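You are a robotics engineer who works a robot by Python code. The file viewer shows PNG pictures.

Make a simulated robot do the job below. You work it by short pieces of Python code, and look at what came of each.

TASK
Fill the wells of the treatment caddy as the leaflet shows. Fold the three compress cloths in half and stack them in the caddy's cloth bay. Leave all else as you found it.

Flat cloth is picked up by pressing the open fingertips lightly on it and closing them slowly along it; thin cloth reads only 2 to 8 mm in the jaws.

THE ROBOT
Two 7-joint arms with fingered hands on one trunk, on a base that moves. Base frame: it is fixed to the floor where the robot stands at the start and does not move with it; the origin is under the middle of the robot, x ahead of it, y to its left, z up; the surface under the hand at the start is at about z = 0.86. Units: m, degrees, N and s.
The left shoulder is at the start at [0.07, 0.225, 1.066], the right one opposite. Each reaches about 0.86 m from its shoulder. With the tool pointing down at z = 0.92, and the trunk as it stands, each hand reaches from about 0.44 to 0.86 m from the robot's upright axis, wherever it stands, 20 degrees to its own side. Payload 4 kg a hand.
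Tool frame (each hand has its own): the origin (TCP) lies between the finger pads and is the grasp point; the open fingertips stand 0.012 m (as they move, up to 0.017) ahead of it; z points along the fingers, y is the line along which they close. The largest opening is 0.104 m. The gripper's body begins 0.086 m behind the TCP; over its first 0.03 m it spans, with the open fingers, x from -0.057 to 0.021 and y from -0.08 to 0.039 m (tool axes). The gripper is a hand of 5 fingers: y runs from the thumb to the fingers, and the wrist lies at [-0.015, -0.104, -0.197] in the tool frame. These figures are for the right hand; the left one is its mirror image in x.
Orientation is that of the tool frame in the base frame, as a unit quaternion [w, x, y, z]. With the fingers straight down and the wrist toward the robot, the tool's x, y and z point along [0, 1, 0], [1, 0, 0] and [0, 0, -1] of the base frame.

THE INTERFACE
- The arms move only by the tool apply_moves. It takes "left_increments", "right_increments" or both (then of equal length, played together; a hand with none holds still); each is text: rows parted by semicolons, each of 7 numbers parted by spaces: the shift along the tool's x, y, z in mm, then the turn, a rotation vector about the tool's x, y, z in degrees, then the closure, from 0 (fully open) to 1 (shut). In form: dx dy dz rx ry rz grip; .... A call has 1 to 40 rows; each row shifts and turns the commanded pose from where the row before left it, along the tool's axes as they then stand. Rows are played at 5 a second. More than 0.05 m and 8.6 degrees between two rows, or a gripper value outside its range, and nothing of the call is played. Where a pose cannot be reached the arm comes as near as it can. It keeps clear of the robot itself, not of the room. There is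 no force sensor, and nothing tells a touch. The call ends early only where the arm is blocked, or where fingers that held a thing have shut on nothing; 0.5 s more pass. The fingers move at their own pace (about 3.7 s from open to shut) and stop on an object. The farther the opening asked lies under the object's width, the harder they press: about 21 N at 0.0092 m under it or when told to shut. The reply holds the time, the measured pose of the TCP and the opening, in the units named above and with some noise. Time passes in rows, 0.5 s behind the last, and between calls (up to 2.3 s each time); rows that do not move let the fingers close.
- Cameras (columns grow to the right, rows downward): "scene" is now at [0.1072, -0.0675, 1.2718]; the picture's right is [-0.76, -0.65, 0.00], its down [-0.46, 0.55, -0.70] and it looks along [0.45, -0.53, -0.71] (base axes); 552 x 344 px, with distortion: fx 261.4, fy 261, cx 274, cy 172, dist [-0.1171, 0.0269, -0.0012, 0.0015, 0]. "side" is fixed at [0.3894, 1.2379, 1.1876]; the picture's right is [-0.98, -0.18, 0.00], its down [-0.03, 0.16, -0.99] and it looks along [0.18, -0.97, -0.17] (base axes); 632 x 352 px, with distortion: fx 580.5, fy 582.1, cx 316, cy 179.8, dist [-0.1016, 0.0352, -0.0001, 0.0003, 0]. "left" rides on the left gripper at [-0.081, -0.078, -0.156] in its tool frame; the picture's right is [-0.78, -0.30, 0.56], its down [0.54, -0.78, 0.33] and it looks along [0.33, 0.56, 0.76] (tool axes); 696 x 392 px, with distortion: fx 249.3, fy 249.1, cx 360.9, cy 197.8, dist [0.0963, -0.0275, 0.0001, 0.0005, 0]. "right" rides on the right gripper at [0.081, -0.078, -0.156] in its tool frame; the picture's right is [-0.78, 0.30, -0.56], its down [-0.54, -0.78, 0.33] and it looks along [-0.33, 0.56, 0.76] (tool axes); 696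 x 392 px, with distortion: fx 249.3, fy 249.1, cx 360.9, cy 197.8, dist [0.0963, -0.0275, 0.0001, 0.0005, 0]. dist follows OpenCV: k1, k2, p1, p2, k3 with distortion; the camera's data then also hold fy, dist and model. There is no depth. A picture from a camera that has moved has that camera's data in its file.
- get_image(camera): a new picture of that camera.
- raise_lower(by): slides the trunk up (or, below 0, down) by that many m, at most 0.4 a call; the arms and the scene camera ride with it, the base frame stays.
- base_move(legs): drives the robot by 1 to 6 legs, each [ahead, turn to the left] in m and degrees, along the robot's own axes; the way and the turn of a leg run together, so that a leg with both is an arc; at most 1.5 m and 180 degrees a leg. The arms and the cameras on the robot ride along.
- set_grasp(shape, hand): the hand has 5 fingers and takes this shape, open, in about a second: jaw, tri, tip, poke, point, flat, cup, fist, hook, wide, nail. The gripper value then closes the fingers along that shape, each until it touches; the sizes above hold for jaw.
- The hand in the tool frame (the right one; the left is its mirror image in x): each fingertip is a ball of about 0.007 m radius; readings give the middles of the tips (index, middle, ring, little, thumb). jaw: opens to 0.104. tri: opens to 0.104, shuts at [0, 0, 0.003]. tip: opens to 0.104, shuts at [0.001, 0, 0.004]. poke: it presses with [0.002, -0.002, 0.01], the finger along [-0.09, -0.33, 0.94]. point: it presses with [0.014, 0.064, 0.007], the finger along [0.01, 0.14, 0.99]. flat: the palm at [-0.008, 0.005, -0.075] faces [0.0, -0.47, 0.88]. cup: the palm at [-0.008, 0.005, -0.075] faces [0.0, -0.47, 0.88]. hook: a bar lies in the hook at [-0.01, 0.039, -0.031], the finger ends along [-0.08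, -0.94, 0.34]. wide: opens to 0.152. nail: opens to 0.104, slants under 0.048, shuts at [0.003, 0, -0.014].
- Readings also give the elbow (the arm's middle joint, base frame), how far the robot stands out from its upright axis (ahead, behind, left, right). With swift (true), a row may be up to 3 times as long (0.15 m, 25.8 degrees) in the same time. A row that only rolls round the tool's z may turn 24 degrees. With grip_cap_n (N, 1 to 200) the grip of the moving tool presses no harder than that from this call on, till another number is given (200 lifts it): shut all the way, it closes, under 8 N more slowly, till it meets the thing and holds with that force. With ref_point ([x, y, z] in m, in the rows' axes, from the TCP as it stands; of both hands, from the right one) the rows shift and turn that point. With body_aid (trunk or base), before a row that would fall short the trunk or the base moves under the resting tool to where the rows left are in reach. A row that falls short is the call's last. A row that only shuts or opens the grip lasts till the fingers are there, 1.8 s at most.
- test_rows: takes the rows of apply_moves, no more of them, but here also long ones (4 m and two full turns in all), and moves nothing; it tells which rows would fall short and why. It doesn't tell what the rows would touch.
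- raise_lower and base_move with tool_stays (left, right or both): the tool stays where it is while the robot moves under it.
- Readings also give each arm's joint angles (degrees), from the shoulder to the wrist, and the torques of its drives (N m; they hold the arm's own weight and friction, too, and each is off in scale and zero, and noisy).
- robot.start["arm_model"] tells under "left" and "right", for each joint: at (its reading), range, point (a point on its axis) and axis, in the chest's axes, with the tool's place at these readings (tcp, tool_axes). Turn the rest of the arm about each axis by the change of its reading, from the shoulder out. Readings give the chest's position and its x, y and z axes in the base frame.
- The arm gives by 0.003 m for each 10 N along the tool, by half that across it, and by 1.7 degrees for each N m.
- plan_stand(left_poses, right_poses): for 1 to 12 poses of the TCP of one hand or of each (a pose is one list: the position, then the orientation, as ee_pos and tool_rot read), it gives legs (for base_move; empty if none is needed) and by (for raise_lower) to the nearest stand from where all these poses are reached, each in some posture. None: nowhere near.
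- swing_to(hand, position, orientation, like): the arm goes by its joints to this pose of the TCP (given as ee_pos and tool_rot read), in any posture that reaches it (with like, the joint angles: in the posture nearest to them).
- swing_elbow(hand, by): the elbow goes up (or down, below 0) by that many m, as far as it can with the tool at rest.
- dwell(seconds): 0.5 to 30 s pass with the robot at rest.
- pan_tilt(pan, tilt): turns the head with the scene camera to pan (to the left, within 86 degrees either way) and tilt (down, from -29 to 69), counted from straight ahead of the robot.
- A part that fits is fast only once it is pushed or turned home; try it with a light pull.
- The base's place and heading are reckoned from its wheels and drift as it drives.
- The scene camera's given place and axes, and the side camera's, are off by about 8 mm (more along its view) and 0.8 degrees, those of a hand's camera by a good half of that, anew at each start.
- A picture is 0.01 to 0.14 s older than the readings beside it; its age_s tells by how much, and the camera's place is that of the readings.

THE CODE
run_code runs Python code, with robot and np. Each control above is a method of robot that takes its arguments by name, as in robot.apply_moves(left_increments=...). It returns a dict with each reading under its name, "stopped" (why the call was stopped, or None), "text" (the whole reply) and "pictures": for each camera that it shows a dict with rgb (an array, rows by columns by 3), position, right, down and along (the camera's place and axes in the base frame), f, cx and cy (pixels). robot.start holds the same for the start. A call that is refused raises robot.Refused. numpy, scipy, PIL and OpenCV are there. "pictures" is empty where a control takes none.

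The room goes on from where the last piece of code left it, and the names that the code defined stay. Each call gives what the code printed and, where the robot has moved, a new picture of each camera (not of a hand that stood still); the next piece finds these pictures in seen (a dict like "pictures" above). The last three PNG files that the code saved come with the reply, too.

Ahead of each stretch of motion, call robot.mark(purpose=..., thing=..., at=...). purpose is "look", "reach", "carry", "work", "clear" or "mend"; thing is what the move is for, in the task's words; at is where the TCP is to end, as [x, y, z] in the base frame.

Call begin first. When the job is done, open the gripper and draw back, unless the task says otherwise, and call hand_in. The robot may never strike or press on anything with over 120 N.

Request:
begin()

```text
The code runs in /workdir/runs/start0.
time_s: 0.0
left_ee_pos: [0.5512, -0.0678, 1.0376]
left_tool_rot: [0.0, 0.706, 0.708, 0.0]
left_finger_gap: 0.1037
left_shape: jaw
left_fingertips: [[-0.0054, 0.0579, 0.0021], [0.0109, 0.0592, 0.0042], [0.028, 0.0598, -0.0001], [0.0439, 0.0573, -0.0194], [0.0005, -0.0584, 0.0022]]
left_joint angles: [115.4, 7.2, -91.5, 85.5, -101.3, 86.2, -101.2]
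left_joint torques: [14.94, 1.85, 4.95, -2.81, -1.03, -0.27, 0.0]
left_elbow: [0.368, 0.247, 1.207]
right_ee_pos: [0.344, -0.5046, 1.0189]
right_tool_rot: [-0.001, 0.707, 0.707, 0.0]
right_finger_gap: 0.1037
right_shape: jaw
right_fingertips: [[0.0061, 0.0574, 0.0029], [-0.0111, 0.0593, 0.0039], [-0.0278, 0.0588, 0.0003], [-0.043, 0.0566, -0.0188], [-0.0003, -0.059, 0.0022]]
right_joint angles: [33.6, 140.9, -43.0, 116.4, -41.0, 39.9, 162.5]
right_joint torques: [2.18, 10.68, 6.67, -2.8, 0.12, -0.88, 0.16]
right_elbow: [-0.055, -0.444, 1.281]
trunk travel left (down, up): [-0.561, 0.379]
robot x, y, heading: [-0.0023, 0.0, 0.0]
stands out: [0.63, 0.27, 0.31, 0.57]
chest position: [0.0001, -0.0003, 1.0662]
chest axes: [[1.0, 0.0, -0.0001], [0.0, 1.0, 0.0002], [0.0001, -0.0002, 1.0]]
head pan, tilt: [-49.7, 45.6]
at 0 s; pictures: scene, right, left, side
```

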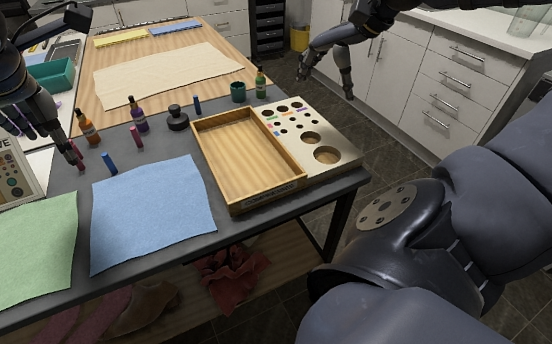

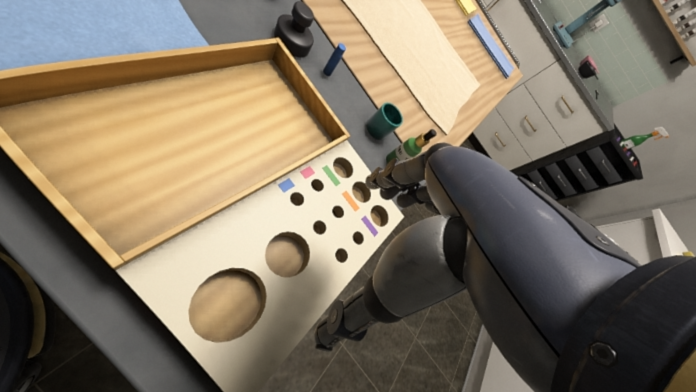

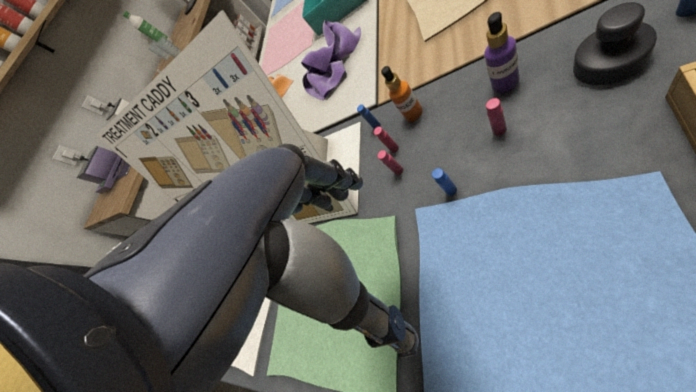

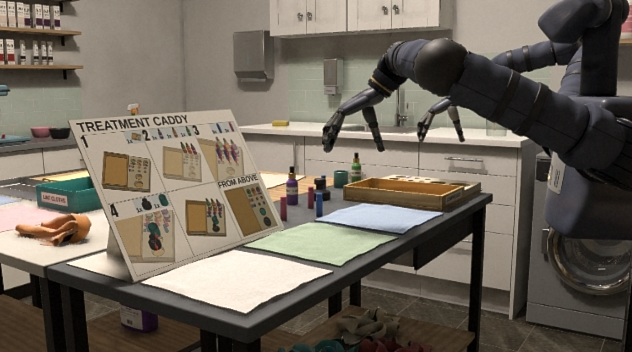

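```python
from PIL import Image
import cv2, os
print(robot.start.keys())
print(robot.start['arm_model'])
P=robot.start['pictures']
for k,v in P.items():
    print(k,{a:b for a,b in v.items() if a!='rgb'})
def crop(pic,box,s,name):
    im=Image.fromarray(pic['rgb'] if isinstance(pic,dict) else pic).crop(box)
    im=im.resize((im.width*s,im.height*s),Image.LANCZOS); im.save(name)
crop(P['side'],(60,100,300,290),5,'a.png')
crop(P['left'],(90,0,370,230),4,'b.png')
crop(P['scene'],(0,40,380,330),3,'c.png')
```

```text
dict_keys(['stopped', 'text', 'time_s', 'left_ee_pos', 'left_tool_rot', 'left_finger_gap', 'left_shape', 'left_fingertips', 'left_joint angles', 'left_joint torques', 'left_elbow', 'right_ee_pos', 'right_tool_rot', 'right_finger_gap', 'right_shape', 'right_fingertips', 'right_joint angles', 'right_joint torques', 'right_elbow', 'trunk travel left (down, up)', 'robot x, y, heading', 'stands out', 'chest position', 'chest axes', 'head pan, tilt', 'pictures', 'arm_model'])
{'left': {'at': [115.36, 7.22, -91.54, 85.48, -101.32, 86.19, -101.17], 'range': [[-66.0, 170.0], [-23.0, 147.0], [-147.0, 147.0], [2.0, 144.0], [-164.0, 164.0], [-115.0, 115.0], [-172.0, 172.0]], 'point': [[0.0699, 0.1552, 0.0], [0.0699, 0.2252, 0.0], [0.1586, 0.2377, 0.0421], [0.3682, 0.2469, 0.1409], [0.4052, 0.1539, 0.1555], [0.4464, -0.0524, 0.1689], [0.4795, -0.0524, 0.1249]], 'axis': [[0.0, -1.0, 0.0002], [-0.4284, 0.0002, 0.9036], [-0.8964, -0.1258, -0.4249], [0.4252, 0.0264, -0.9047], [-0.1953, 0.9787, -0.0632], [0.7831, 0.1944, 0.5907], [-0.6021, -0.0008, 0.7985]], 'slides': [False, False, False, False, False, False, False], 'tcp': [0.5509, -0.0673, -0.0284], 'tool_axes': [[-0.001, 1.0, 0.0002], [1.0, 0.001, 0.0003], [0.0003, 0.0002, -1.0]]}, 'right': {'at': [33.6, 140.91, -42.95, 116.43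, -40.96, 39.91, 162.48], 'range': [[-66.0, 170.0], [-23.0, 147.0], [-147.0, 147.0], [2.0, 144.0], [-164.0, 164.0], [-115.0, 115.0], [-172.0, 172.0]], 'point': [[0.0699, -0.1548, 0.0001], [0.0699, -0.2248, 0.0001], [0.0273, -0.2872, 0.0641], [-0.0549, -0.4434, 0.2144], [0.0392, -0.4785, 0.2021], [0.2394, -0.5192, 0.1504], [0.2725, -0.5192, 0.1064]], 'axis': [[0.0, -1.0, 0.0002], [-0.8329, -0.0001, -0.5534], [-0.4295, -0.6304, 0.6466], [0.3121, 0.5682, 0.7614], [0.95, -0.1929, -0.2454], [0.2406, 0.9535, 0.1817], [0.6012, 0.0006, -0.7991]], 'slides': [False, False, False, False, False, False, False], 'tcp': [0.3437, -0.5041, -0.047], 'tool_axes': [[0.0, 1.0, 0.0008], [1.0, 0.0, -0.0008], [-0.0008, 0.0008, -1.0]]}}
scene {'position': array([ 0.1072, -0.0675,  1.2718]), 'right': array([-0.7626, -0.6468,  0.    ]), 'down': array([-0.4624,  0.5453, -0.6992]), 'along': array([ 0.4523, -0.5332, -0.715 ]), 'f': 261.4, 'cx': 274.0, 'cy': 172.0, 'fy': 261.0, 'dist': array([-0.1171,  0.0269, -0.0012,  0.0015,  0.    ]), 'model': 'radial', 'age_s': 0.037}
right {'position': array([ 0.267 , -0.4233,  1.1751]), 'right': array([ 0.2978, -0.7763,  0.5556]), 'down': array([-0.7766, -0.5355, -0.3319]), 'along': array([ 0.5552, -0.3327, -0.7623]), 'f': 249.3, 'cx': 360.9, 'cy': 197.8, 'fy': 249.1, 'dist': array([ 0.0963, -0.0275,  0.0001,  0.0005,  0.    ]), 'model': 'radial', 'age_s': 0.023}
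left {'position': array([ 0.4737, -0.1497,  1.1931]), 'right': array([-0.2944, -0.7765, -0.5571]), 'down': array([-0.7783,  0.5331, -0.3318]), 'along': array([ 0.5547,  0.3359, -0.7613]), 'f': 249.3, 'cx': 360.9, 'cy': 197.8, 'fy': 249.1, 'dist': array([ 0.0963, -0.0275,  0.0001,  0.0005,  0.    ]), 'model': 'radial', 'age_s': 0.043}
side {'position': array([0.3894, 1.2379, 1.1876]), 'right': array([-0.9832, -0.1825,  0.    ]), 'down': array([-0.0301,  0.1622, -0.9863]), 'along': array([ 0.18  , -0.9697, -0.165 ]), 'f': 580.5, 'cx': 316.0, 'cy': 179.8, 'fy': 582.1, 'dist': array([-1.016e-01,  3.520e-02, -1.000e-04,  3.000e-04,  0.000e+00]), 'model': 'radial', 'age_s': 0.067}
at 0 s; pictures: a.png, b.png, c.png
```

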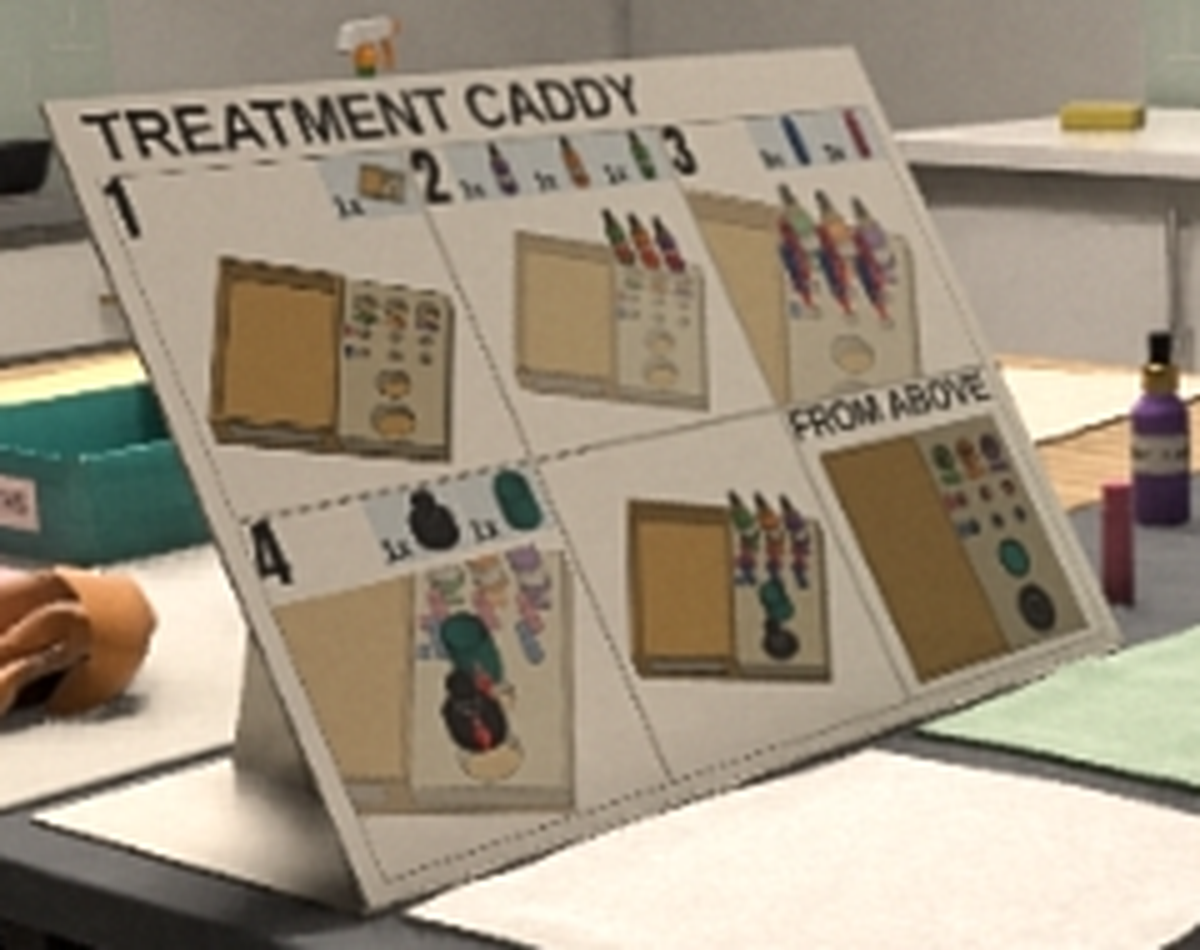

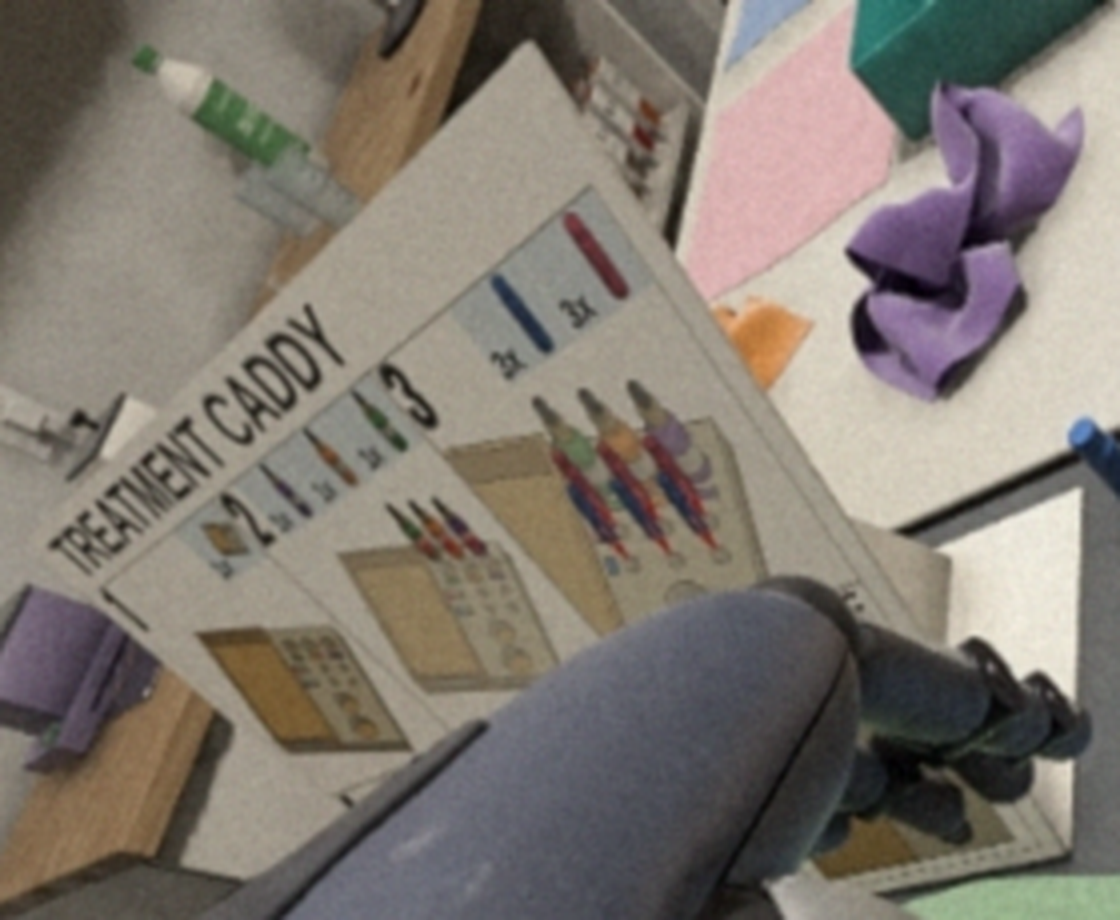

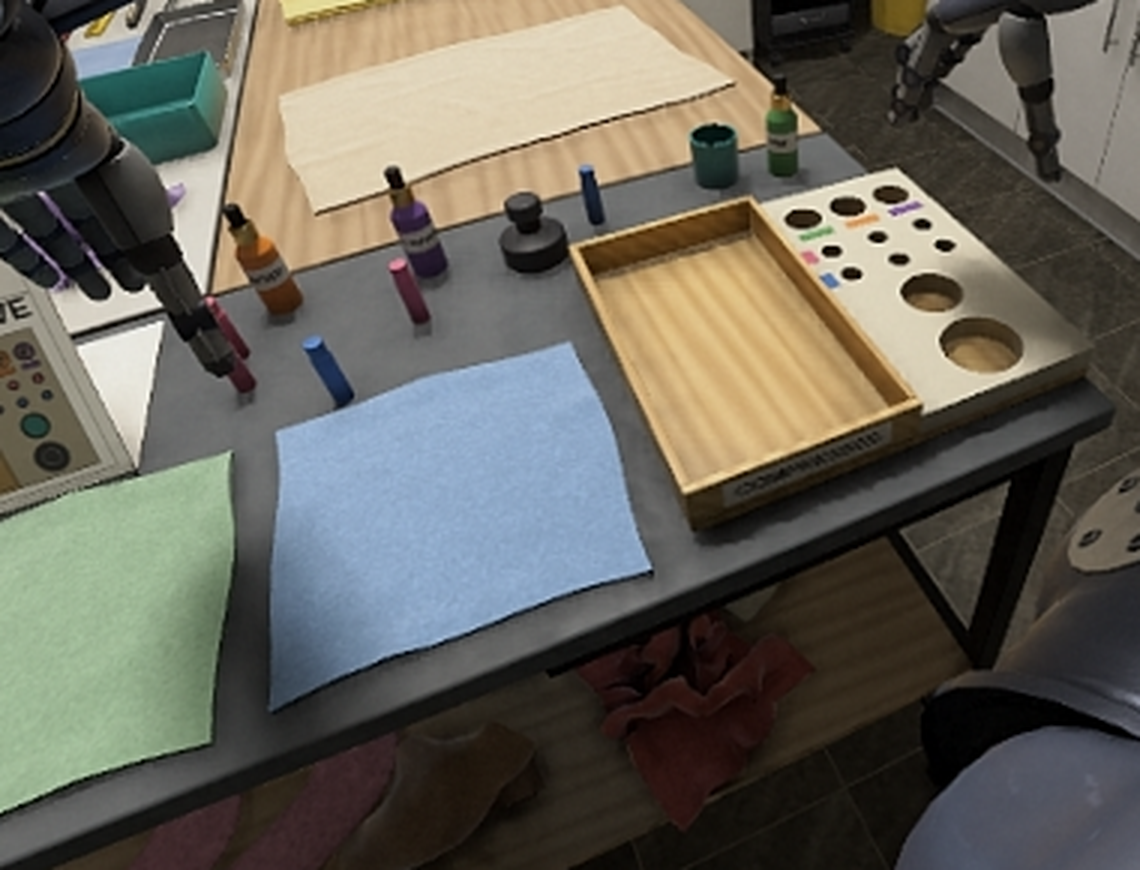

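```python
from scipy.spatial.transform import Rotation as Rot
from scipy.optimize import least_squares
from PIL import ImageDraw
def Kof(p): return np.array([[p['f'],0,p['cx']],[0,p.get('fy',p['f']),p['cy']],[0,0,1.]])
def Rof(p): return np.array([p['right'],p['down'],p['along']])
def ray(p,uv):
    n=cv2.undistortPointsIter(np.array([[uv]],float),Kof(p),np.array(p['dist'],float),None,None,(3,100,1e-9))[0,0]
    d=Rof(p).T@np.array([n[0],n[1],1]); return d/np.linalg.norm(d)
def onz(p,uv,z):
    d=ray(p,uv); o=np.array(p['position']); return o+d*(z-o[2])/d[2]
def proj(p,X):
    X=np.atleast_2d(np.array(X,float)); c=(X-p['position'])@Rof(p).T
    x=c[:,0]/c[:,2]; y=c[:,1]/c[:,2]; k1,k2,p1,p2,k3=p['dist']; r2=x*x+y*y
    f=1+k1*r2+k2*r2*r2+k3*r2**3
    xd=x*f+2*p1*x*y+p2*(r2+2*x*x); yd=y*f+p1*(r2+2*y*y)+2*p2*x*y
    return np.stack([p['f']*xd+p['cx'],p.get('fy',p['f'])*yd+p['cy']],1)
def tri(*obs):
    A=np.zeros((3,3)); b=np.zeros(3)
    for p,uv in obs:
        d=ray(p,uv); M=np.eye(3)-np.outer(d,d); A+=M; b+=M@np.array(p['position'])
    X=np.linalg.solve(A,b)
    return X,[np.round(proj(p,X)[0]-uv,1) for p,uv in obs]
def zoom(pic,box,s,name,pts=None,grid=10,lines=None):
    im=Image.fromarray(pic['rgb']).crop(box)
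    im=im.resize((im.width*s,im.height*s),Image.BICUBIC); d=ImageDraw.Draw(im)
    T=lambda u,v:((u-box[0]+.5)*s-.5,(v-box[1]+.5)*s-.5)
    if grid:
        for u in range(-(-box[0]//grid)*grid,box[2],grid):
            x=T(u,0)[0]; d.line([x,0,x,6],fill=(255,255,0))
            if u%(grid*2)==0: d.text((x+1,6),str(u),fill=(255,255,0))
        for v in range(-(-box[1]//grid)*grid,box[3],grid):
            y=T(0,v)[1]; d.line([0,y,6,y],fill=(255,255,0))
            if v%(grid*2)==0: d.text((8,y-5),str(v),fill=(255,255,0))
        for u in range(-(-box[0]//grid)*grid,box[2],grid):
            for v in range(-(-box[1]//grid)*grid,box[3],grid):
                x,y=T(u,v); d.point([(x,y),(x+1,y),(x,y+1),(x+1,y+1)],fill=(255,255,0))
    if pts is not None:
        for u,v in pts:
            x,y=T(u,v); d.line([x-4,y,x+4,y],fill=(255,0,0)); d.line([x,y-4,x,y+4],fill=(255,0,0))
    if lines is not None:
        for L in lines:
            d.line([T(u,v) for u,v in L],fill=(255,0,0))
    im.save(name)
def ortho(pic,z,xr,yr,res=0.001,name=None):
    xs=np.arange(xr[1],xr[0],-res); ys=np.arange(yr[1],yr[0],-res)
    Y,X=np.meshgrid(ys,xs)
    W=np.stack([X.ravel(),Y.ravel(),np.full(X.size,z)],1)
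    uv=proj(pic,W); c=(W-pic['position'])@Rof(pic).T
    bad=(c[:,2]<0.01)|((c[:,0]**2+c[:,1]**2)/c[:,2]**2>3.2); uv[bad]=-100
    im=cv2.remap(pic['rgb'],uv[:,0].reshape(X.shape).astype('f4'),uv[:,1].reshape(X.shape).astype('f4'),cv2.INTER_CUBIC)
    if name:
        I=Image.fromarray(im); d=ImageDraw.Draw(I)
        for x in np.arange(np.ceil(xr[0]/.05)*.05,xr[1],.05):
            for y in np.arange(np.ceil(yr[0]/.05)*.05,yr[1],.05):
                u=(yr[1]-y)/res; v=(xr[1]-x)/res
                d.line([u-3,v,u+3,v],fill=(255,255,0)); d.line([u,v-3,u,v+3],fill=(255,255,0))
            d.text((2,(xr[1]-x)/res),'%.2f'%x,fill=(255,0,0))
        for y in np.arange(np.ceil(yr[0]/.05)*.05,yr[1],.05): d.text(((yr[1]-y)/res,2),'%.2f'%y,fill=(255,0,0))
        I.save(name)
    return im
P0=P
zoom(P['right'],(170,0,470,360),4,'a.png')
zoom(P['left'],(340,0,696,230),4,'b.png')
zoom(P['scene'],(60,55,370,225),5,'c.png')
```

```text
at 0 s; pictures: a.png, b.png, c.png
```

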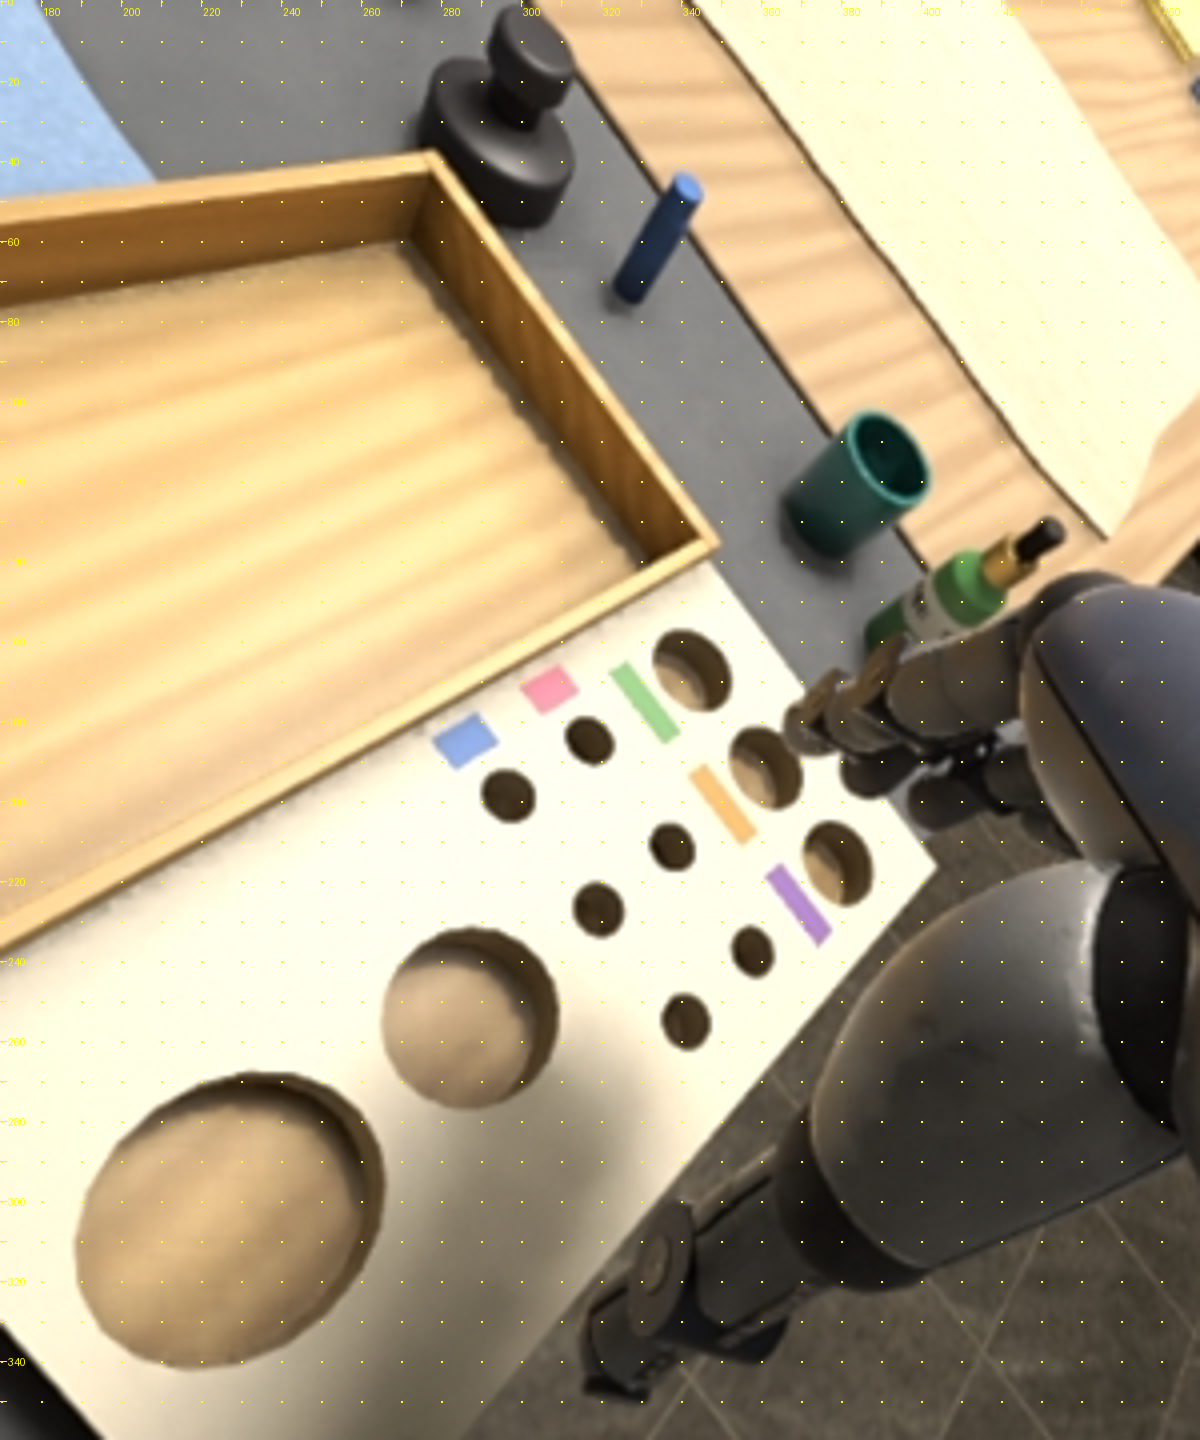

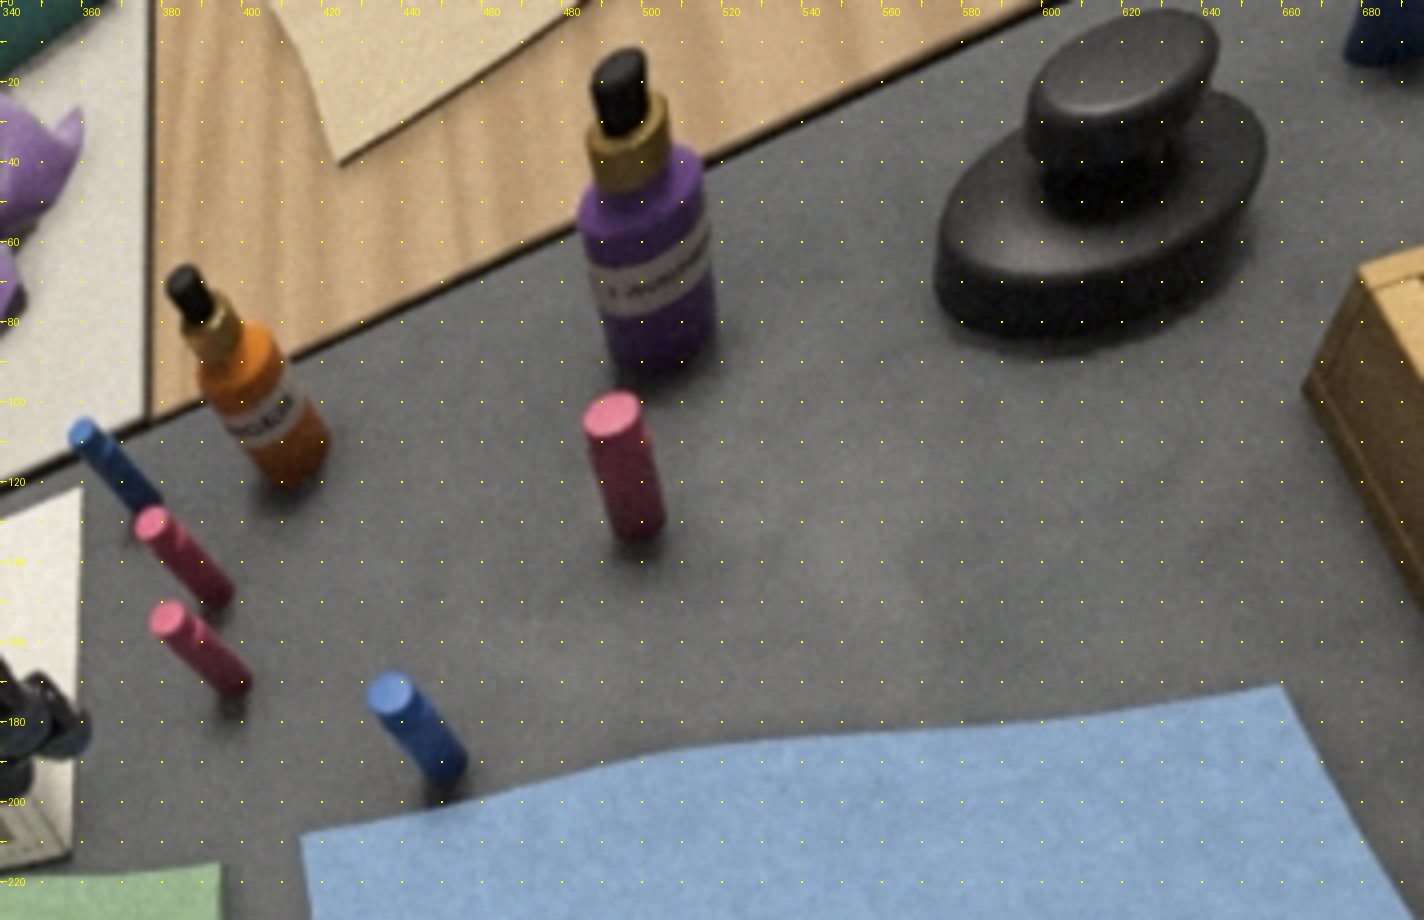

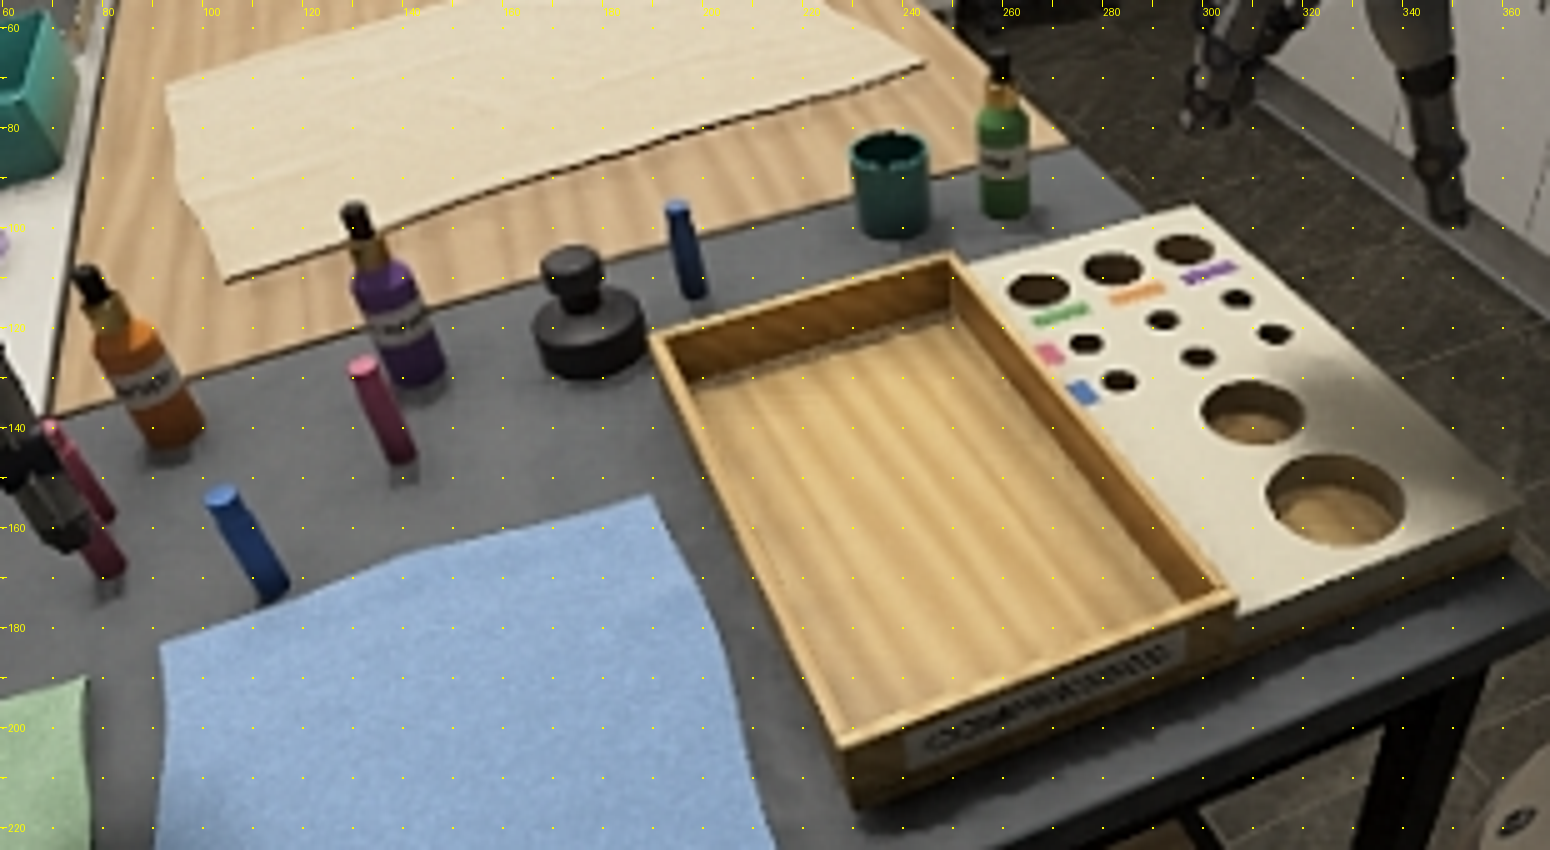

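```python
zoom(P['side'],(260,145,500,235),6,'a.png')
ortho(P['scene'],0.86,(0.2,0.85),(-0.7,0.2),0.0008,'b.png')
ortho(P['side'],0.86,(0.2,0.85),(-0.3,0.7),0.0008,'c.png')
def Z(box,s): return lambda x,y:(box[0]+(x+.5)/s-.5,box[1]+(y+.5)/s-.5)
S=Z((60,55),5);R=Z((170,0),4);L=Z((340,0),4)
sc,rc,lc=P['scene'],P['right'],P['left']
for n,o in dict(orange=[(sc,S(86,272)),(lc,L(184,276))],purple=[(sc,S(353,208)),(lc,L(619,64))],pinkA=[(sc,S(363,365)),(lc,L(612,413))],
  blueA=[(sc,S(221,496)),(lc,L(390,692))],blueB=[(sc,S(678,207)),(rc,R(686,186))],green=[(sc,S(999,58)),(rc,R(1051,528))],cup=[(sc,S(889,150)),(rc,R(889,458))],
  stone=[(sc,S(573,260)),(rc,R(536,42)),(lc,L(1124,58))],
  wg=[(sc,S(1039,289)),(rc,R(692,670))],wo=[(sc,S(1113,268)),(rc,R(766,768))],wp=[(sc,S(1184,248)),(rc,R(838,863))],
  p1=[(sc,S(1086,343)),(rc,R(590,740))],p2=[(sc,S(1162,320)),(rc,R(672,846))],p3=[(sc,S(1237,298)),(rc,R(752,951))],
  b1=[(sc,S(1119,381)),(rc,R(508,795))],b2=[(sc,S(1198,357)),(rc,R(598,908))],b3=[(sc,S(1275,333)),(rc,R(686,1021))],
  wc=[(sc,S(1252,412)),(rc,R(470,1017))],ws=[(sc,S(1335,500)),(rc,R(230,1220))],
  bayFL=[(sc,S(650,336)),(rc,R(433,151)),(lc,L(1358,268))],bayFR=[(sc,S(950,252)),(rc,R(719,543))],
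  clFL=[(sc,S(160,645)),(lc,L(301,835))],clFR=[(sc,S(651,494)),(lc,L(1281,685))],grFR=[(sc,S(87,677)),(lc,L(220,863))]).items():
    X,e=tri(*o); print(n,X.round(4),e)
```

```text
orange [ 0.8046 -0.1533  0.9603] [array([-0.1,  0. ]), array([ 0.2, -0.1])]
purple [ 0.7373 -0.2674  0.9657] [array([ 0.5, -0.3]), array([-1.3,  1.3])]
pinkA [ 0.6757 -0.2239  0.9233] [array([ 0.3, -0.2]), array([-0.8,  0.5])]
blueA [ 0.6374 -0.1352  0.9232] [array([ 0.2, -0. ]), array([-0.3,  0.1])]
blueB [ 0.6698 -0.4056  0.9267] [array([-0.1, -0.2]), array([-0.3,  0.5])]
green [ 0.6043 -0.5886  0.9655] [array([-0.3, -0.6]), array([-0.9,  1. ])]
cup [ 0.642  -0.5338  0.9168] [array([-0.1, -0.1]), array([-0.2,  0.2])]
stone [ 0.6693 -0.3386  0.9281] [array([-0.3, -0.8]), array([0.8, 0.4]), array([-1.1,  3.7])]
wg [ 0.4958 -0.4995  0.8985] [array([0.1, 0.1]), array([ 0.1, -0.3])]
wo [ 0.4798 -0.5413  0.8974] [array([0.2, 0.2]), array([ 0.2, -0.5])]
wp [ 0.4634 -0.5828  0.8969] [array([0.3, 0.3]), array([ 0.2, -0.8])]
p1 [ 0.4465 -0.4787  0.898 ] [array([0.1, 0.1]), array([ 0.1, -0.3])]
p2 [ 0.4303 -0.5197  0.8972] [array([0.3, 0.2]), array([ 0.2, -0.7])]
p3 [ 0.4128 -0.5606  0.8975] [array([0.4, 0.2]), array([ 0.2, -0.9])]
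b1 [ 0.4137 -0.4643  0.8986] [array([0.3, 0.2]), array([ 0.2, -0.7])]
b2 [ 0.3972 -0.5053  0.8978] [array([0.4, 0.2]), array([ 0.2, -0.8])]
b3 [ 0.3797 -0.5465  0.8982] [array([0.5, 0.2]), array([ 0.2, -1.1])]
wc [ 0.3503 -0.4846  0.8999] [array([0.8, 0.3]), array([ 0.3, -1.8])]
ws [ 0.2877 -0.4574  0.9008] [array([1.1, 0.2]), array([ 0.5, -3.1])]
bayFL [ 0.604  -0.3352  0.9116] [array([-0.1, -0.7]), array([0.4, 0.5]), array([-1.5,  2.4])]
bayFR [ 0.5456 -0.4853  0.908 ] [array([0. , 0.1]), array([ 0.1, -0.1])]
clFL [ 0.6371 -0.0817  0.8737] [array([-0.1,  0. ]), array([ 0.1, -0. ])]
clFR [ 0.5458 -0.2847  0.8756] [array([ 0.5, -0.5]), array([-2.6,  1.1])]
grFR [ 0.644  -0.0507  0.8743] [array([-0.3,  0. ]), array([ 0.4, -0. ])]
at 0 s; pictures: a.png, b.png, c.png
```

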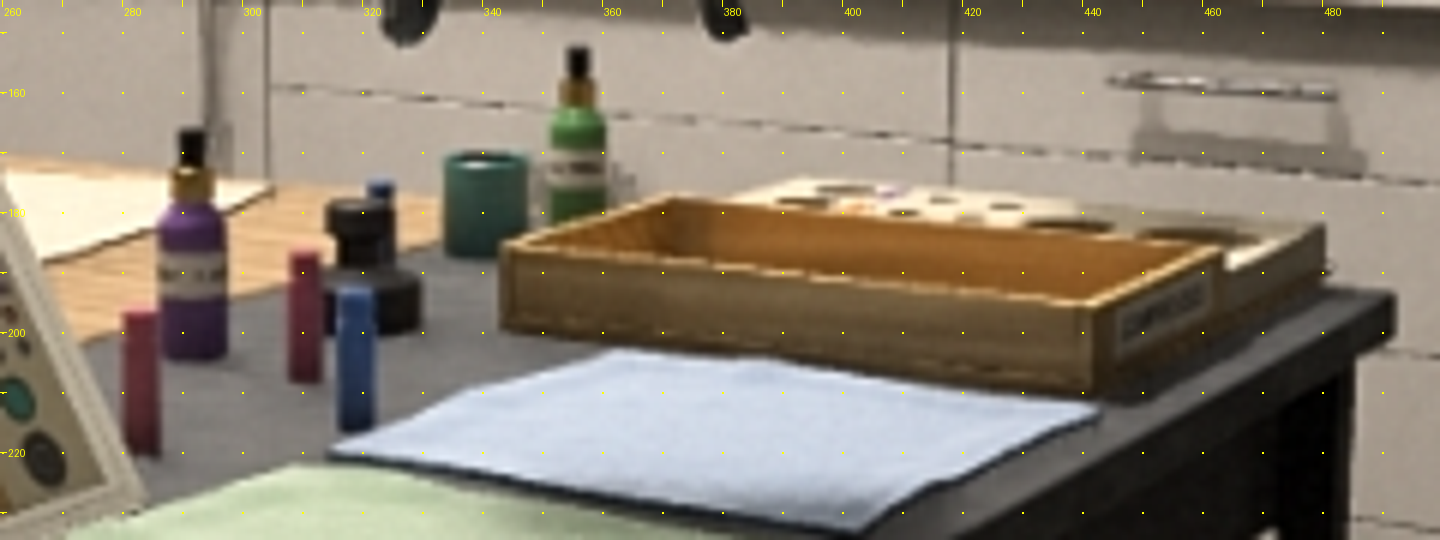

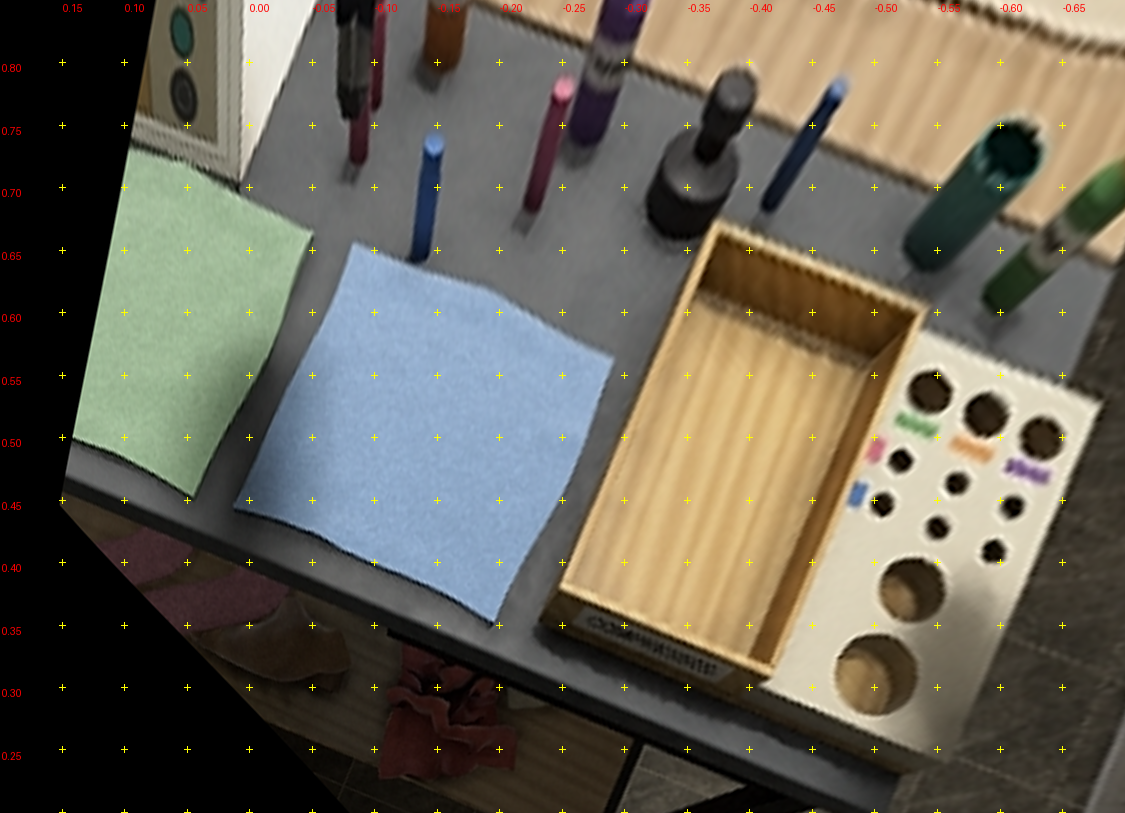

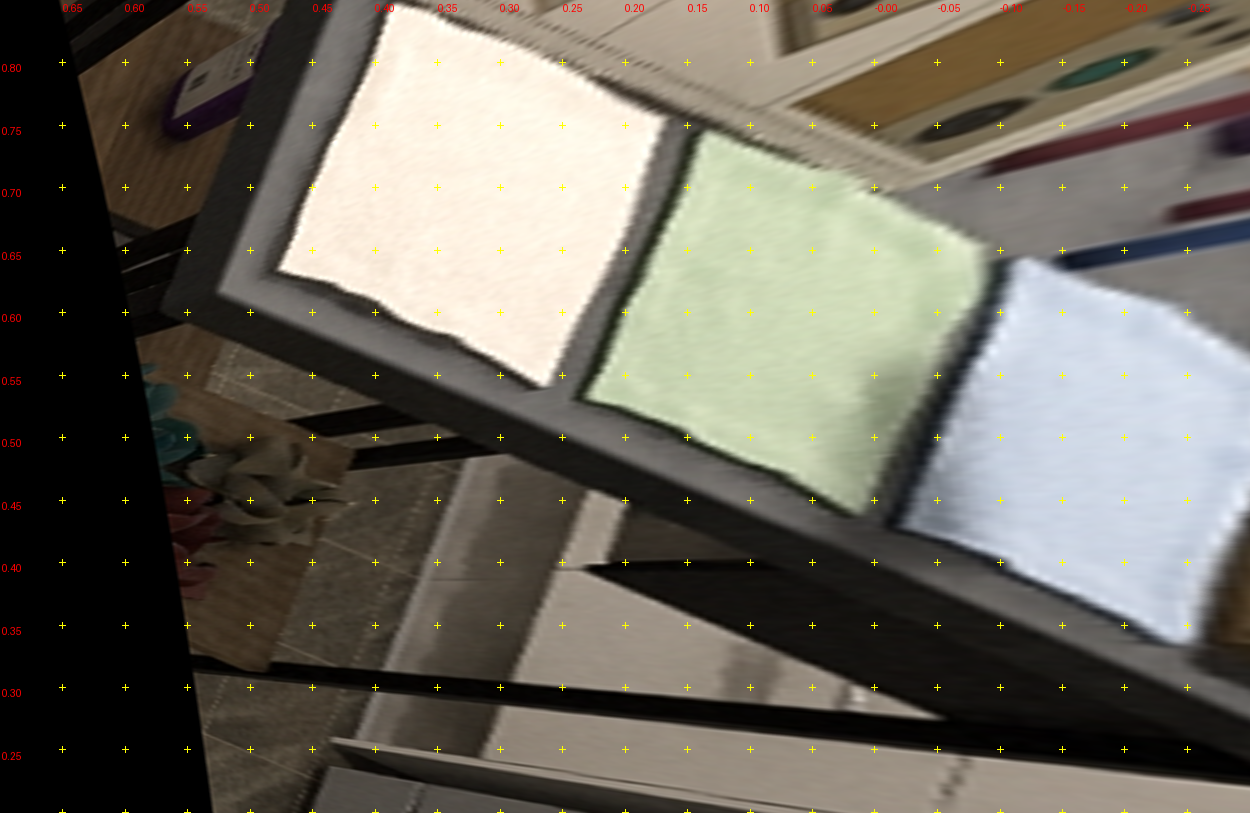

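```python
from scipy.spatial.transform import Slerp
from scipy.interpolate import CubicSpline, PchipInterpolator
np.set_printoptions(precision=4,suppress=True,linewidth=160)
def q2R(q): return Rot.from_quat([q[1],q[2],q[3],q[0]]).as_matrix()
def R2q(M):
    q=Rot.from_matrix(M).as_quat(); return [float(q[3]),float(q[0]),float(q[1]),float(q[2])]
RD=np.array([[0,1,0],[1,0,0],[0,0,-1.]]).T
def Rz(a): return Rot.from_euler('z',a,degrees=True).as_matrix()
def ori(yaw,pitch=0,roll=0):
    # yaw about base z; pitch about tool x; roll about tool y
    return Rz(yaw)@RD@Rot.from_euler('x',pitch,degrees=True).as_matrix()@Rot.from_euler('y',roll,degrees=True).as_matrix()
TH=-21.3
E1=Rz(TH)[:,0]; E2=Rz(TH)[:,1]; EZ=np.array([0,0,1.])
last=robot.start
cmd={h:[np.array(last[h+'_ee_pos'],float),q2R(last[h+'_tool_rot']),0.0] for h in('left','right')}
def path(h,wps,v=0.25,w=38.,n=None,start=None,ease=True):
    """wps: list of (pos,R,grip); smooth curve through them; returns the poses of the rows"""
    st=cmd[h] if start is None else start
    W=[tuple(st)]
    for p,Rm,g in wps: W.append((np.array(p,float) if p is not None else W[-1][0],Rm if Rm is not None else W[-1][1],g if g is not None else W[-1][2]))
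    T=[0]
    for a,b in zip(W[:-1],W[1:]):
        T.append(T[-1]+max(np.linalg.norm(b[0]-a[0])/v,np.degrees(Rot.from_matrix(a[1].T@b[1]).magnitude())/w,0.05))
    T=np.array(T); f=PchipInterpolator(T,np.array([x[0] for x in W])); sl=Slerp(T,Rot.from_matrix([x[1] for x in W]))
    N=n or max(1,int(np.ceil(T[-1]*5)))
    while True:
        s=np.arange(1,N+1)/N
        if ease and N>3: s=0.6*s+0.4*(3*s*s-2*s**3)
        t=np.clip(s*T[-1],0,T[-1]); out=[(f(x),sl(x).as_matrix(),float(np.interp(x,T,[k[2] for k in W]))) for x in t]
        al=[W[0]]+out
        if all(np.linalg.norm(b[0]-a[0])<0.049 and np.degrees(Rot.from_matrix(a[1].T@b[1]).magnitude())<8.4 for a,b in zip(al[:-1],al[1:])): return out
        N+=1
def rows(h,poses,start=None):
    p,Rm,g=cmd[h] if start is None else start; o=[]
    for q,Rq,gq in poses:
        d=Rm.T@(q-p)*1000; r=Rot.from_matrix(Rm.T@Rq).as_rotvec(degrees=True)
        o.append(' '.join('%.3f'%x for x in list(d)+list(r))+' %.4f'%min(1,max(0,gq))); p,Rm=q,Rq
    return '; '.join(o)
LOG=[]
def show(r,hs=('left','right')):
    print('t',r['time_s'],'stopped',r['stopped'],'chest z',r['chest position'][2])
    for h in hs:
        e=np.array(r[h+'_ee_pos'])-cmd[h][0]; a=Rot.from_matrix(q2R(r[h+'_tool_rot'])@cmd[h][1].T).as_rotvec(degrees=True)
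        print(h,r[h+'_ee_pos'],'err mm',(e*1000).round(1),'deg',a.round(2),'gap',r[h+'_finger_gap'],'q',r[h+'_joint angles'],'elb',r[h+'_elbow'])
def play(left=None,right=None,**kw):
    global last
    a={}
    if left and right:
        n=max(len(left),len(right)); left=left+[left[-1]]*(n-len(left)); right=right+[right[-1]]*(n-len(right))
    if left: a['left_increments']=rows('left',left)
    if right: a['right_increments']=rows('right',right)
    r=robot.apply_moves(**a,**kw); last=r; LOG.append(r)
    for h,ps in(('left',left),('right',right)):
        if ps: cmd[h]=list(ps[-1])
    show(r,[h for h,ps in(('left',left),('right',right)) if ps])
    if r['stopped']: print(r['text'])
    return r
def test(h,wps):
    r=robot.test_rows(**{h+'_increments':rows(h,[(np.array(p,float),Rm,0) for p,Rm in wps])}); return r['text'] if isinstance(r,dict) else r
O=ori(TH)
print(test('right',[((0.604,-0.589,1.02),O),((0.604,-0.589,0.92),O),((0.496,-0.5,1.0),O),((0.496,-0.5,0.92),O),((0.805,-0.153,1.03),ori(0)),((0.805,-0.153,0.92),ori(0)),((0.82,-0.09,0.91),ori(0)),((0.38,-0.546,1.0),O),((0.38,-0.546,0.92),O),((0.288,-0.457,0.93),ori(-45))]))
print(robot.plan_stand(right_poses=[list(p)+R2q(Rm) for p,Rm in [((0.604,-0.589,1.02),O),((0.805,-0.153,1.03),ori(0)),((0.82,-0.09,0.91),ori(0)),((0.38,-0.546,0.92),O),((0.288,-0.457,0.93),ori(-45))]]))
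crop(P['scene'],(0,90,60,210),8,'a.png')
```

```text
right hand would fall short: row 3, 4, 5, 6, 7, 8, 9, 10 (row 3: joint 2, 7 at its end (1 is at the shoulder); short by 0.092 m and 1.0 degrees; the last pose is in reach with the trunk moved by -0.05 m; with body_aid the robot looks for a place from which the rows are in reach)
right fingertips at the last pose, as now bent (base frame): [[0.333, -0.494, 0.927], [0.322, -0.506, 0.926], [0.31, -0.518, 0.93], [0.298, -0.528, 0.949], [0.246, -0.415, 0.928]]
{'stopped': None, 'text': 'legs: [[0.0, 26.6], [0.1677, 0.0], [0.0, -26.6]]\nby: 0.0', 'legs': [[0.0, 26.6], [0.1677, 0.0], [0.0, -26.6]], 'by': 0.0, 'pictures': {}}
at 0 s; pictures: scene, side, a.png
```

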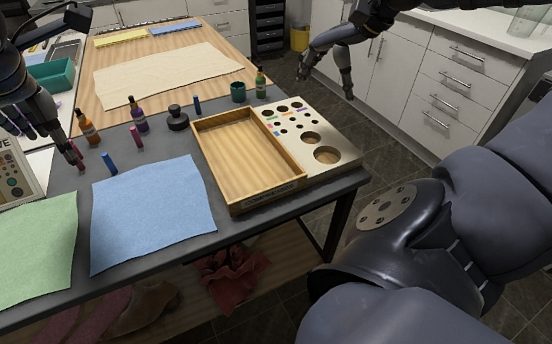

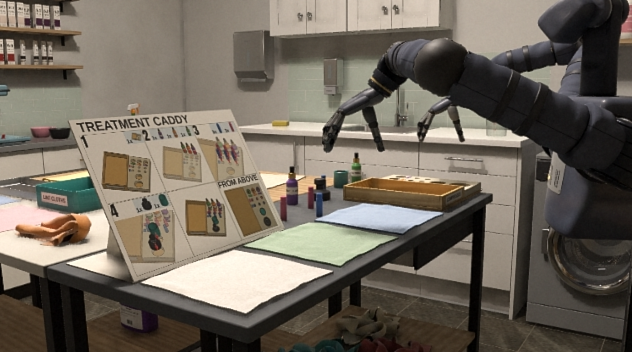

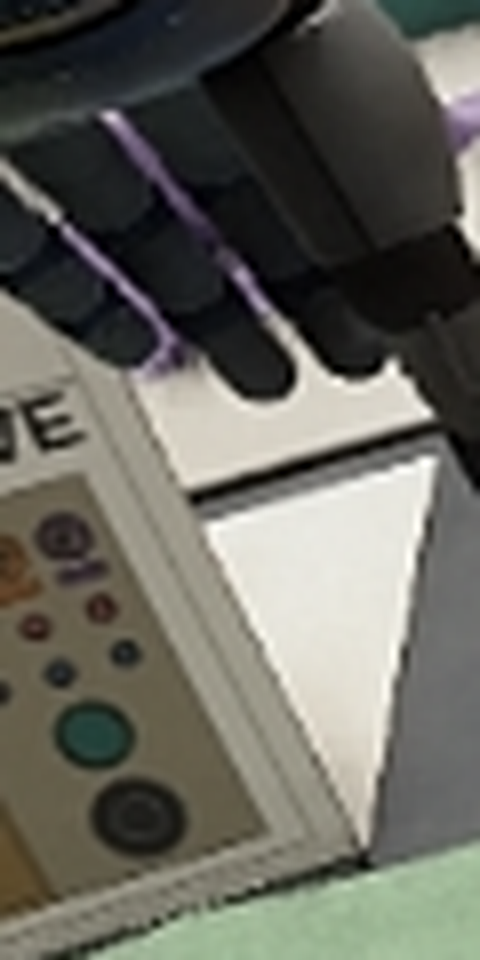

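```python
AM=robot.start['arm_model']
def rod(a,t):
    K=np.array([[0,-a[2],a[1]],[a[2],0,-a[0]],[-a[1],a[0],0]]); return np.eye(3)+np.sin(t)*K+(1-np.cos(t))*K@K
MD={h:dict(at=np.array(m['at']),rng=np.array(m['range']),pt=np.array(m['point']),ax=np.array([np.array(a)/np.linalg.norm(a) for a in m['axis']]),tcp=np.array(m['tcp']),Rt=Rot.from_matrix(np.array(m['tool_axes']).T).as_matrix()) for h,m in AM.items()}
def fk(h,q,full=False):
    m=MD[h]; Rm=np.eye(3); t=np.zeros(3); pts=[];axs=[]
    for i in range(7):
        pts.append(Rm@m['pt'][i]+t); axs.append(Rm@m['ax'][i])
        Ri=rod(m['ax'][i],np.radians(q[i]-m['at'][i])); ti=m['pt'][i]-Ri@m['pt'][i]
        t=Rm@ti+t; Rm=Rm@Ri
    p=Rm@m['tcp']+t; Rt=Rm@m['Rt']
    return (p,Rt,np.array(pts),np.array(axs)) if full else (p,Rt)
def ik(h,p,Rt,q0,it=80,center=0.0):
    m=MD[h]; q=np.array(q0,float); lo,hi=m['rng'].T
    for k in range(it):
        c,Rc,pts,axs=fk(h,q,True)
        e=np.r_[p-c,0.3*Rot.from_matrix(Rt@Rc.T).as_rotvec()]
        J=np.vstack([np.cross(axs,c-pts).T,0.3*axs.T])
        dq=J.T@np.linalg.solve(J@J.T+1e-4*np.eye(6),e)
        if center and k<it-10:
            u=(q-(lo+hi)/2)/((hi-lo)/2); g=-u**5
            dq+=center*(np.eye(7)-np.linalg.pinv(J)@J)@g
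        elif np.linalg.norm(e)<1e-4: break
        s=np.abs(dq).max(); 
        if s>0.3: dq*=0.3/s
        q=np.clip(q+np.degrees(dq),lo,hi)
    c,Rc=fk(h,q); return q,np.linalg.norm(p-c)+0.3*Rot.from_matrix(Rt@Rc.T).magnitude()
def marg(h,q): m=MD[h]['rng']; return np.minimum(q-m[:,0],m[:,1]-q)
def sols(h,p,Rt,chest=(0,0,1.066),head=0,n=14,seed=0):
    rg=np.random.default_rng(seed); pc=Rz(-head)@(np.array(p)-chest); Rc=Rz(-head)@Rt; out=[]
    for i in range(n):
        m=MD[h]['rng']; q,e=ik(h,pc,Rc,rg.uniform(m[:,0],m[:,1]),it=70,center=0.4)
        if e<1e-3 and not any(np.abs(q-o).max()<20 for o in out): out.append(q)
    return sorted(out,key=lambda q:-marg(h,q).min())
for p,Rm in [((0.604,-0.589,1.0),O),((0.496,-0.5,0.93),O),((0.805,-0.153,0.92),ori(0)),((0.82,-0.09,0.91),ori(0)),((0.38,-0.546,0.92),O),((0.288,-0.457,0.93),ori(-45))]:
    print(p)
    for q in sols('right',p,Rm): print('   ',q.round(0),marg('right',q).min().round(0),(fk('right',q,True)[2][3]+[0,0,1.066]).round(2))
```

```text
(0.604, -0.589, 1.0)
    [103.   7.  83.  64. -70. -76. -51.] 30.0 [ 0.39 -0.28  1.14]
    [-40. 120.  32.  64. 106. -54.  16.] 26.0 [ 0.2  -0.5   1.19]
    [ 107.   68.  -90.   64. -102.   71. -163.] 9.0 [ 0.21 -0.52  1.11]
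    [ -41.  120.   33.   64.  -75.   54. -163.] 9.0 [ 0.2  -0.5   1.19]
(0.496, -0.5, 0.93)
    [ -1. 102.   2. 107.  77. -59.  46.] 37.0 [ 0.09 -0.55  1.14]
    [  -2.  114.   -6.  107.  -96.   47. -131.] 33.0 [ 0.1  -0.53  1.2 ]
    [109. -13.  98. 107. -70. -71. -79.] 10.0 [ 0.38 -0.17  1.17]
(0.805, -0.153, 0.92)
    [ 90.   5. -64.  23.  56. -64.  17.] 21.0 [ 0.4  -0.23  1.07]
    [  95.    6.  -93.   23.  -98.   59. -160.] 12.0 [ 0.4  -0.24  1.09]
    [ 88. -14.  51.  23. -50. -65.  -5.] 9.0 [ 0.39 -0.16  1.07]
(0.82, -0.09, 0.91)
(0.38, -0.546, 0.92)
    [ 62. 115. -62. 118.  81. -55.  34.] 26.0 [-0.03 -0.53  1.13]
    [  43.  120.  -52.  118.  -94.   44. -145.] 26.0 [-0.03 -0.52  1.18]
    [ 115.   -1.   98.  118.  -71.  -77. -101.] 22.0 [ 0.37 -0.24  1.2 ]
    [ -37.   66.   64.  118. -114.   86. -156.] 16.0 [ 0.01 -0.53  0.97]
(0.288, -0.457, 0.93)
at 0 s; pictures: none, as the robot has not moved
```

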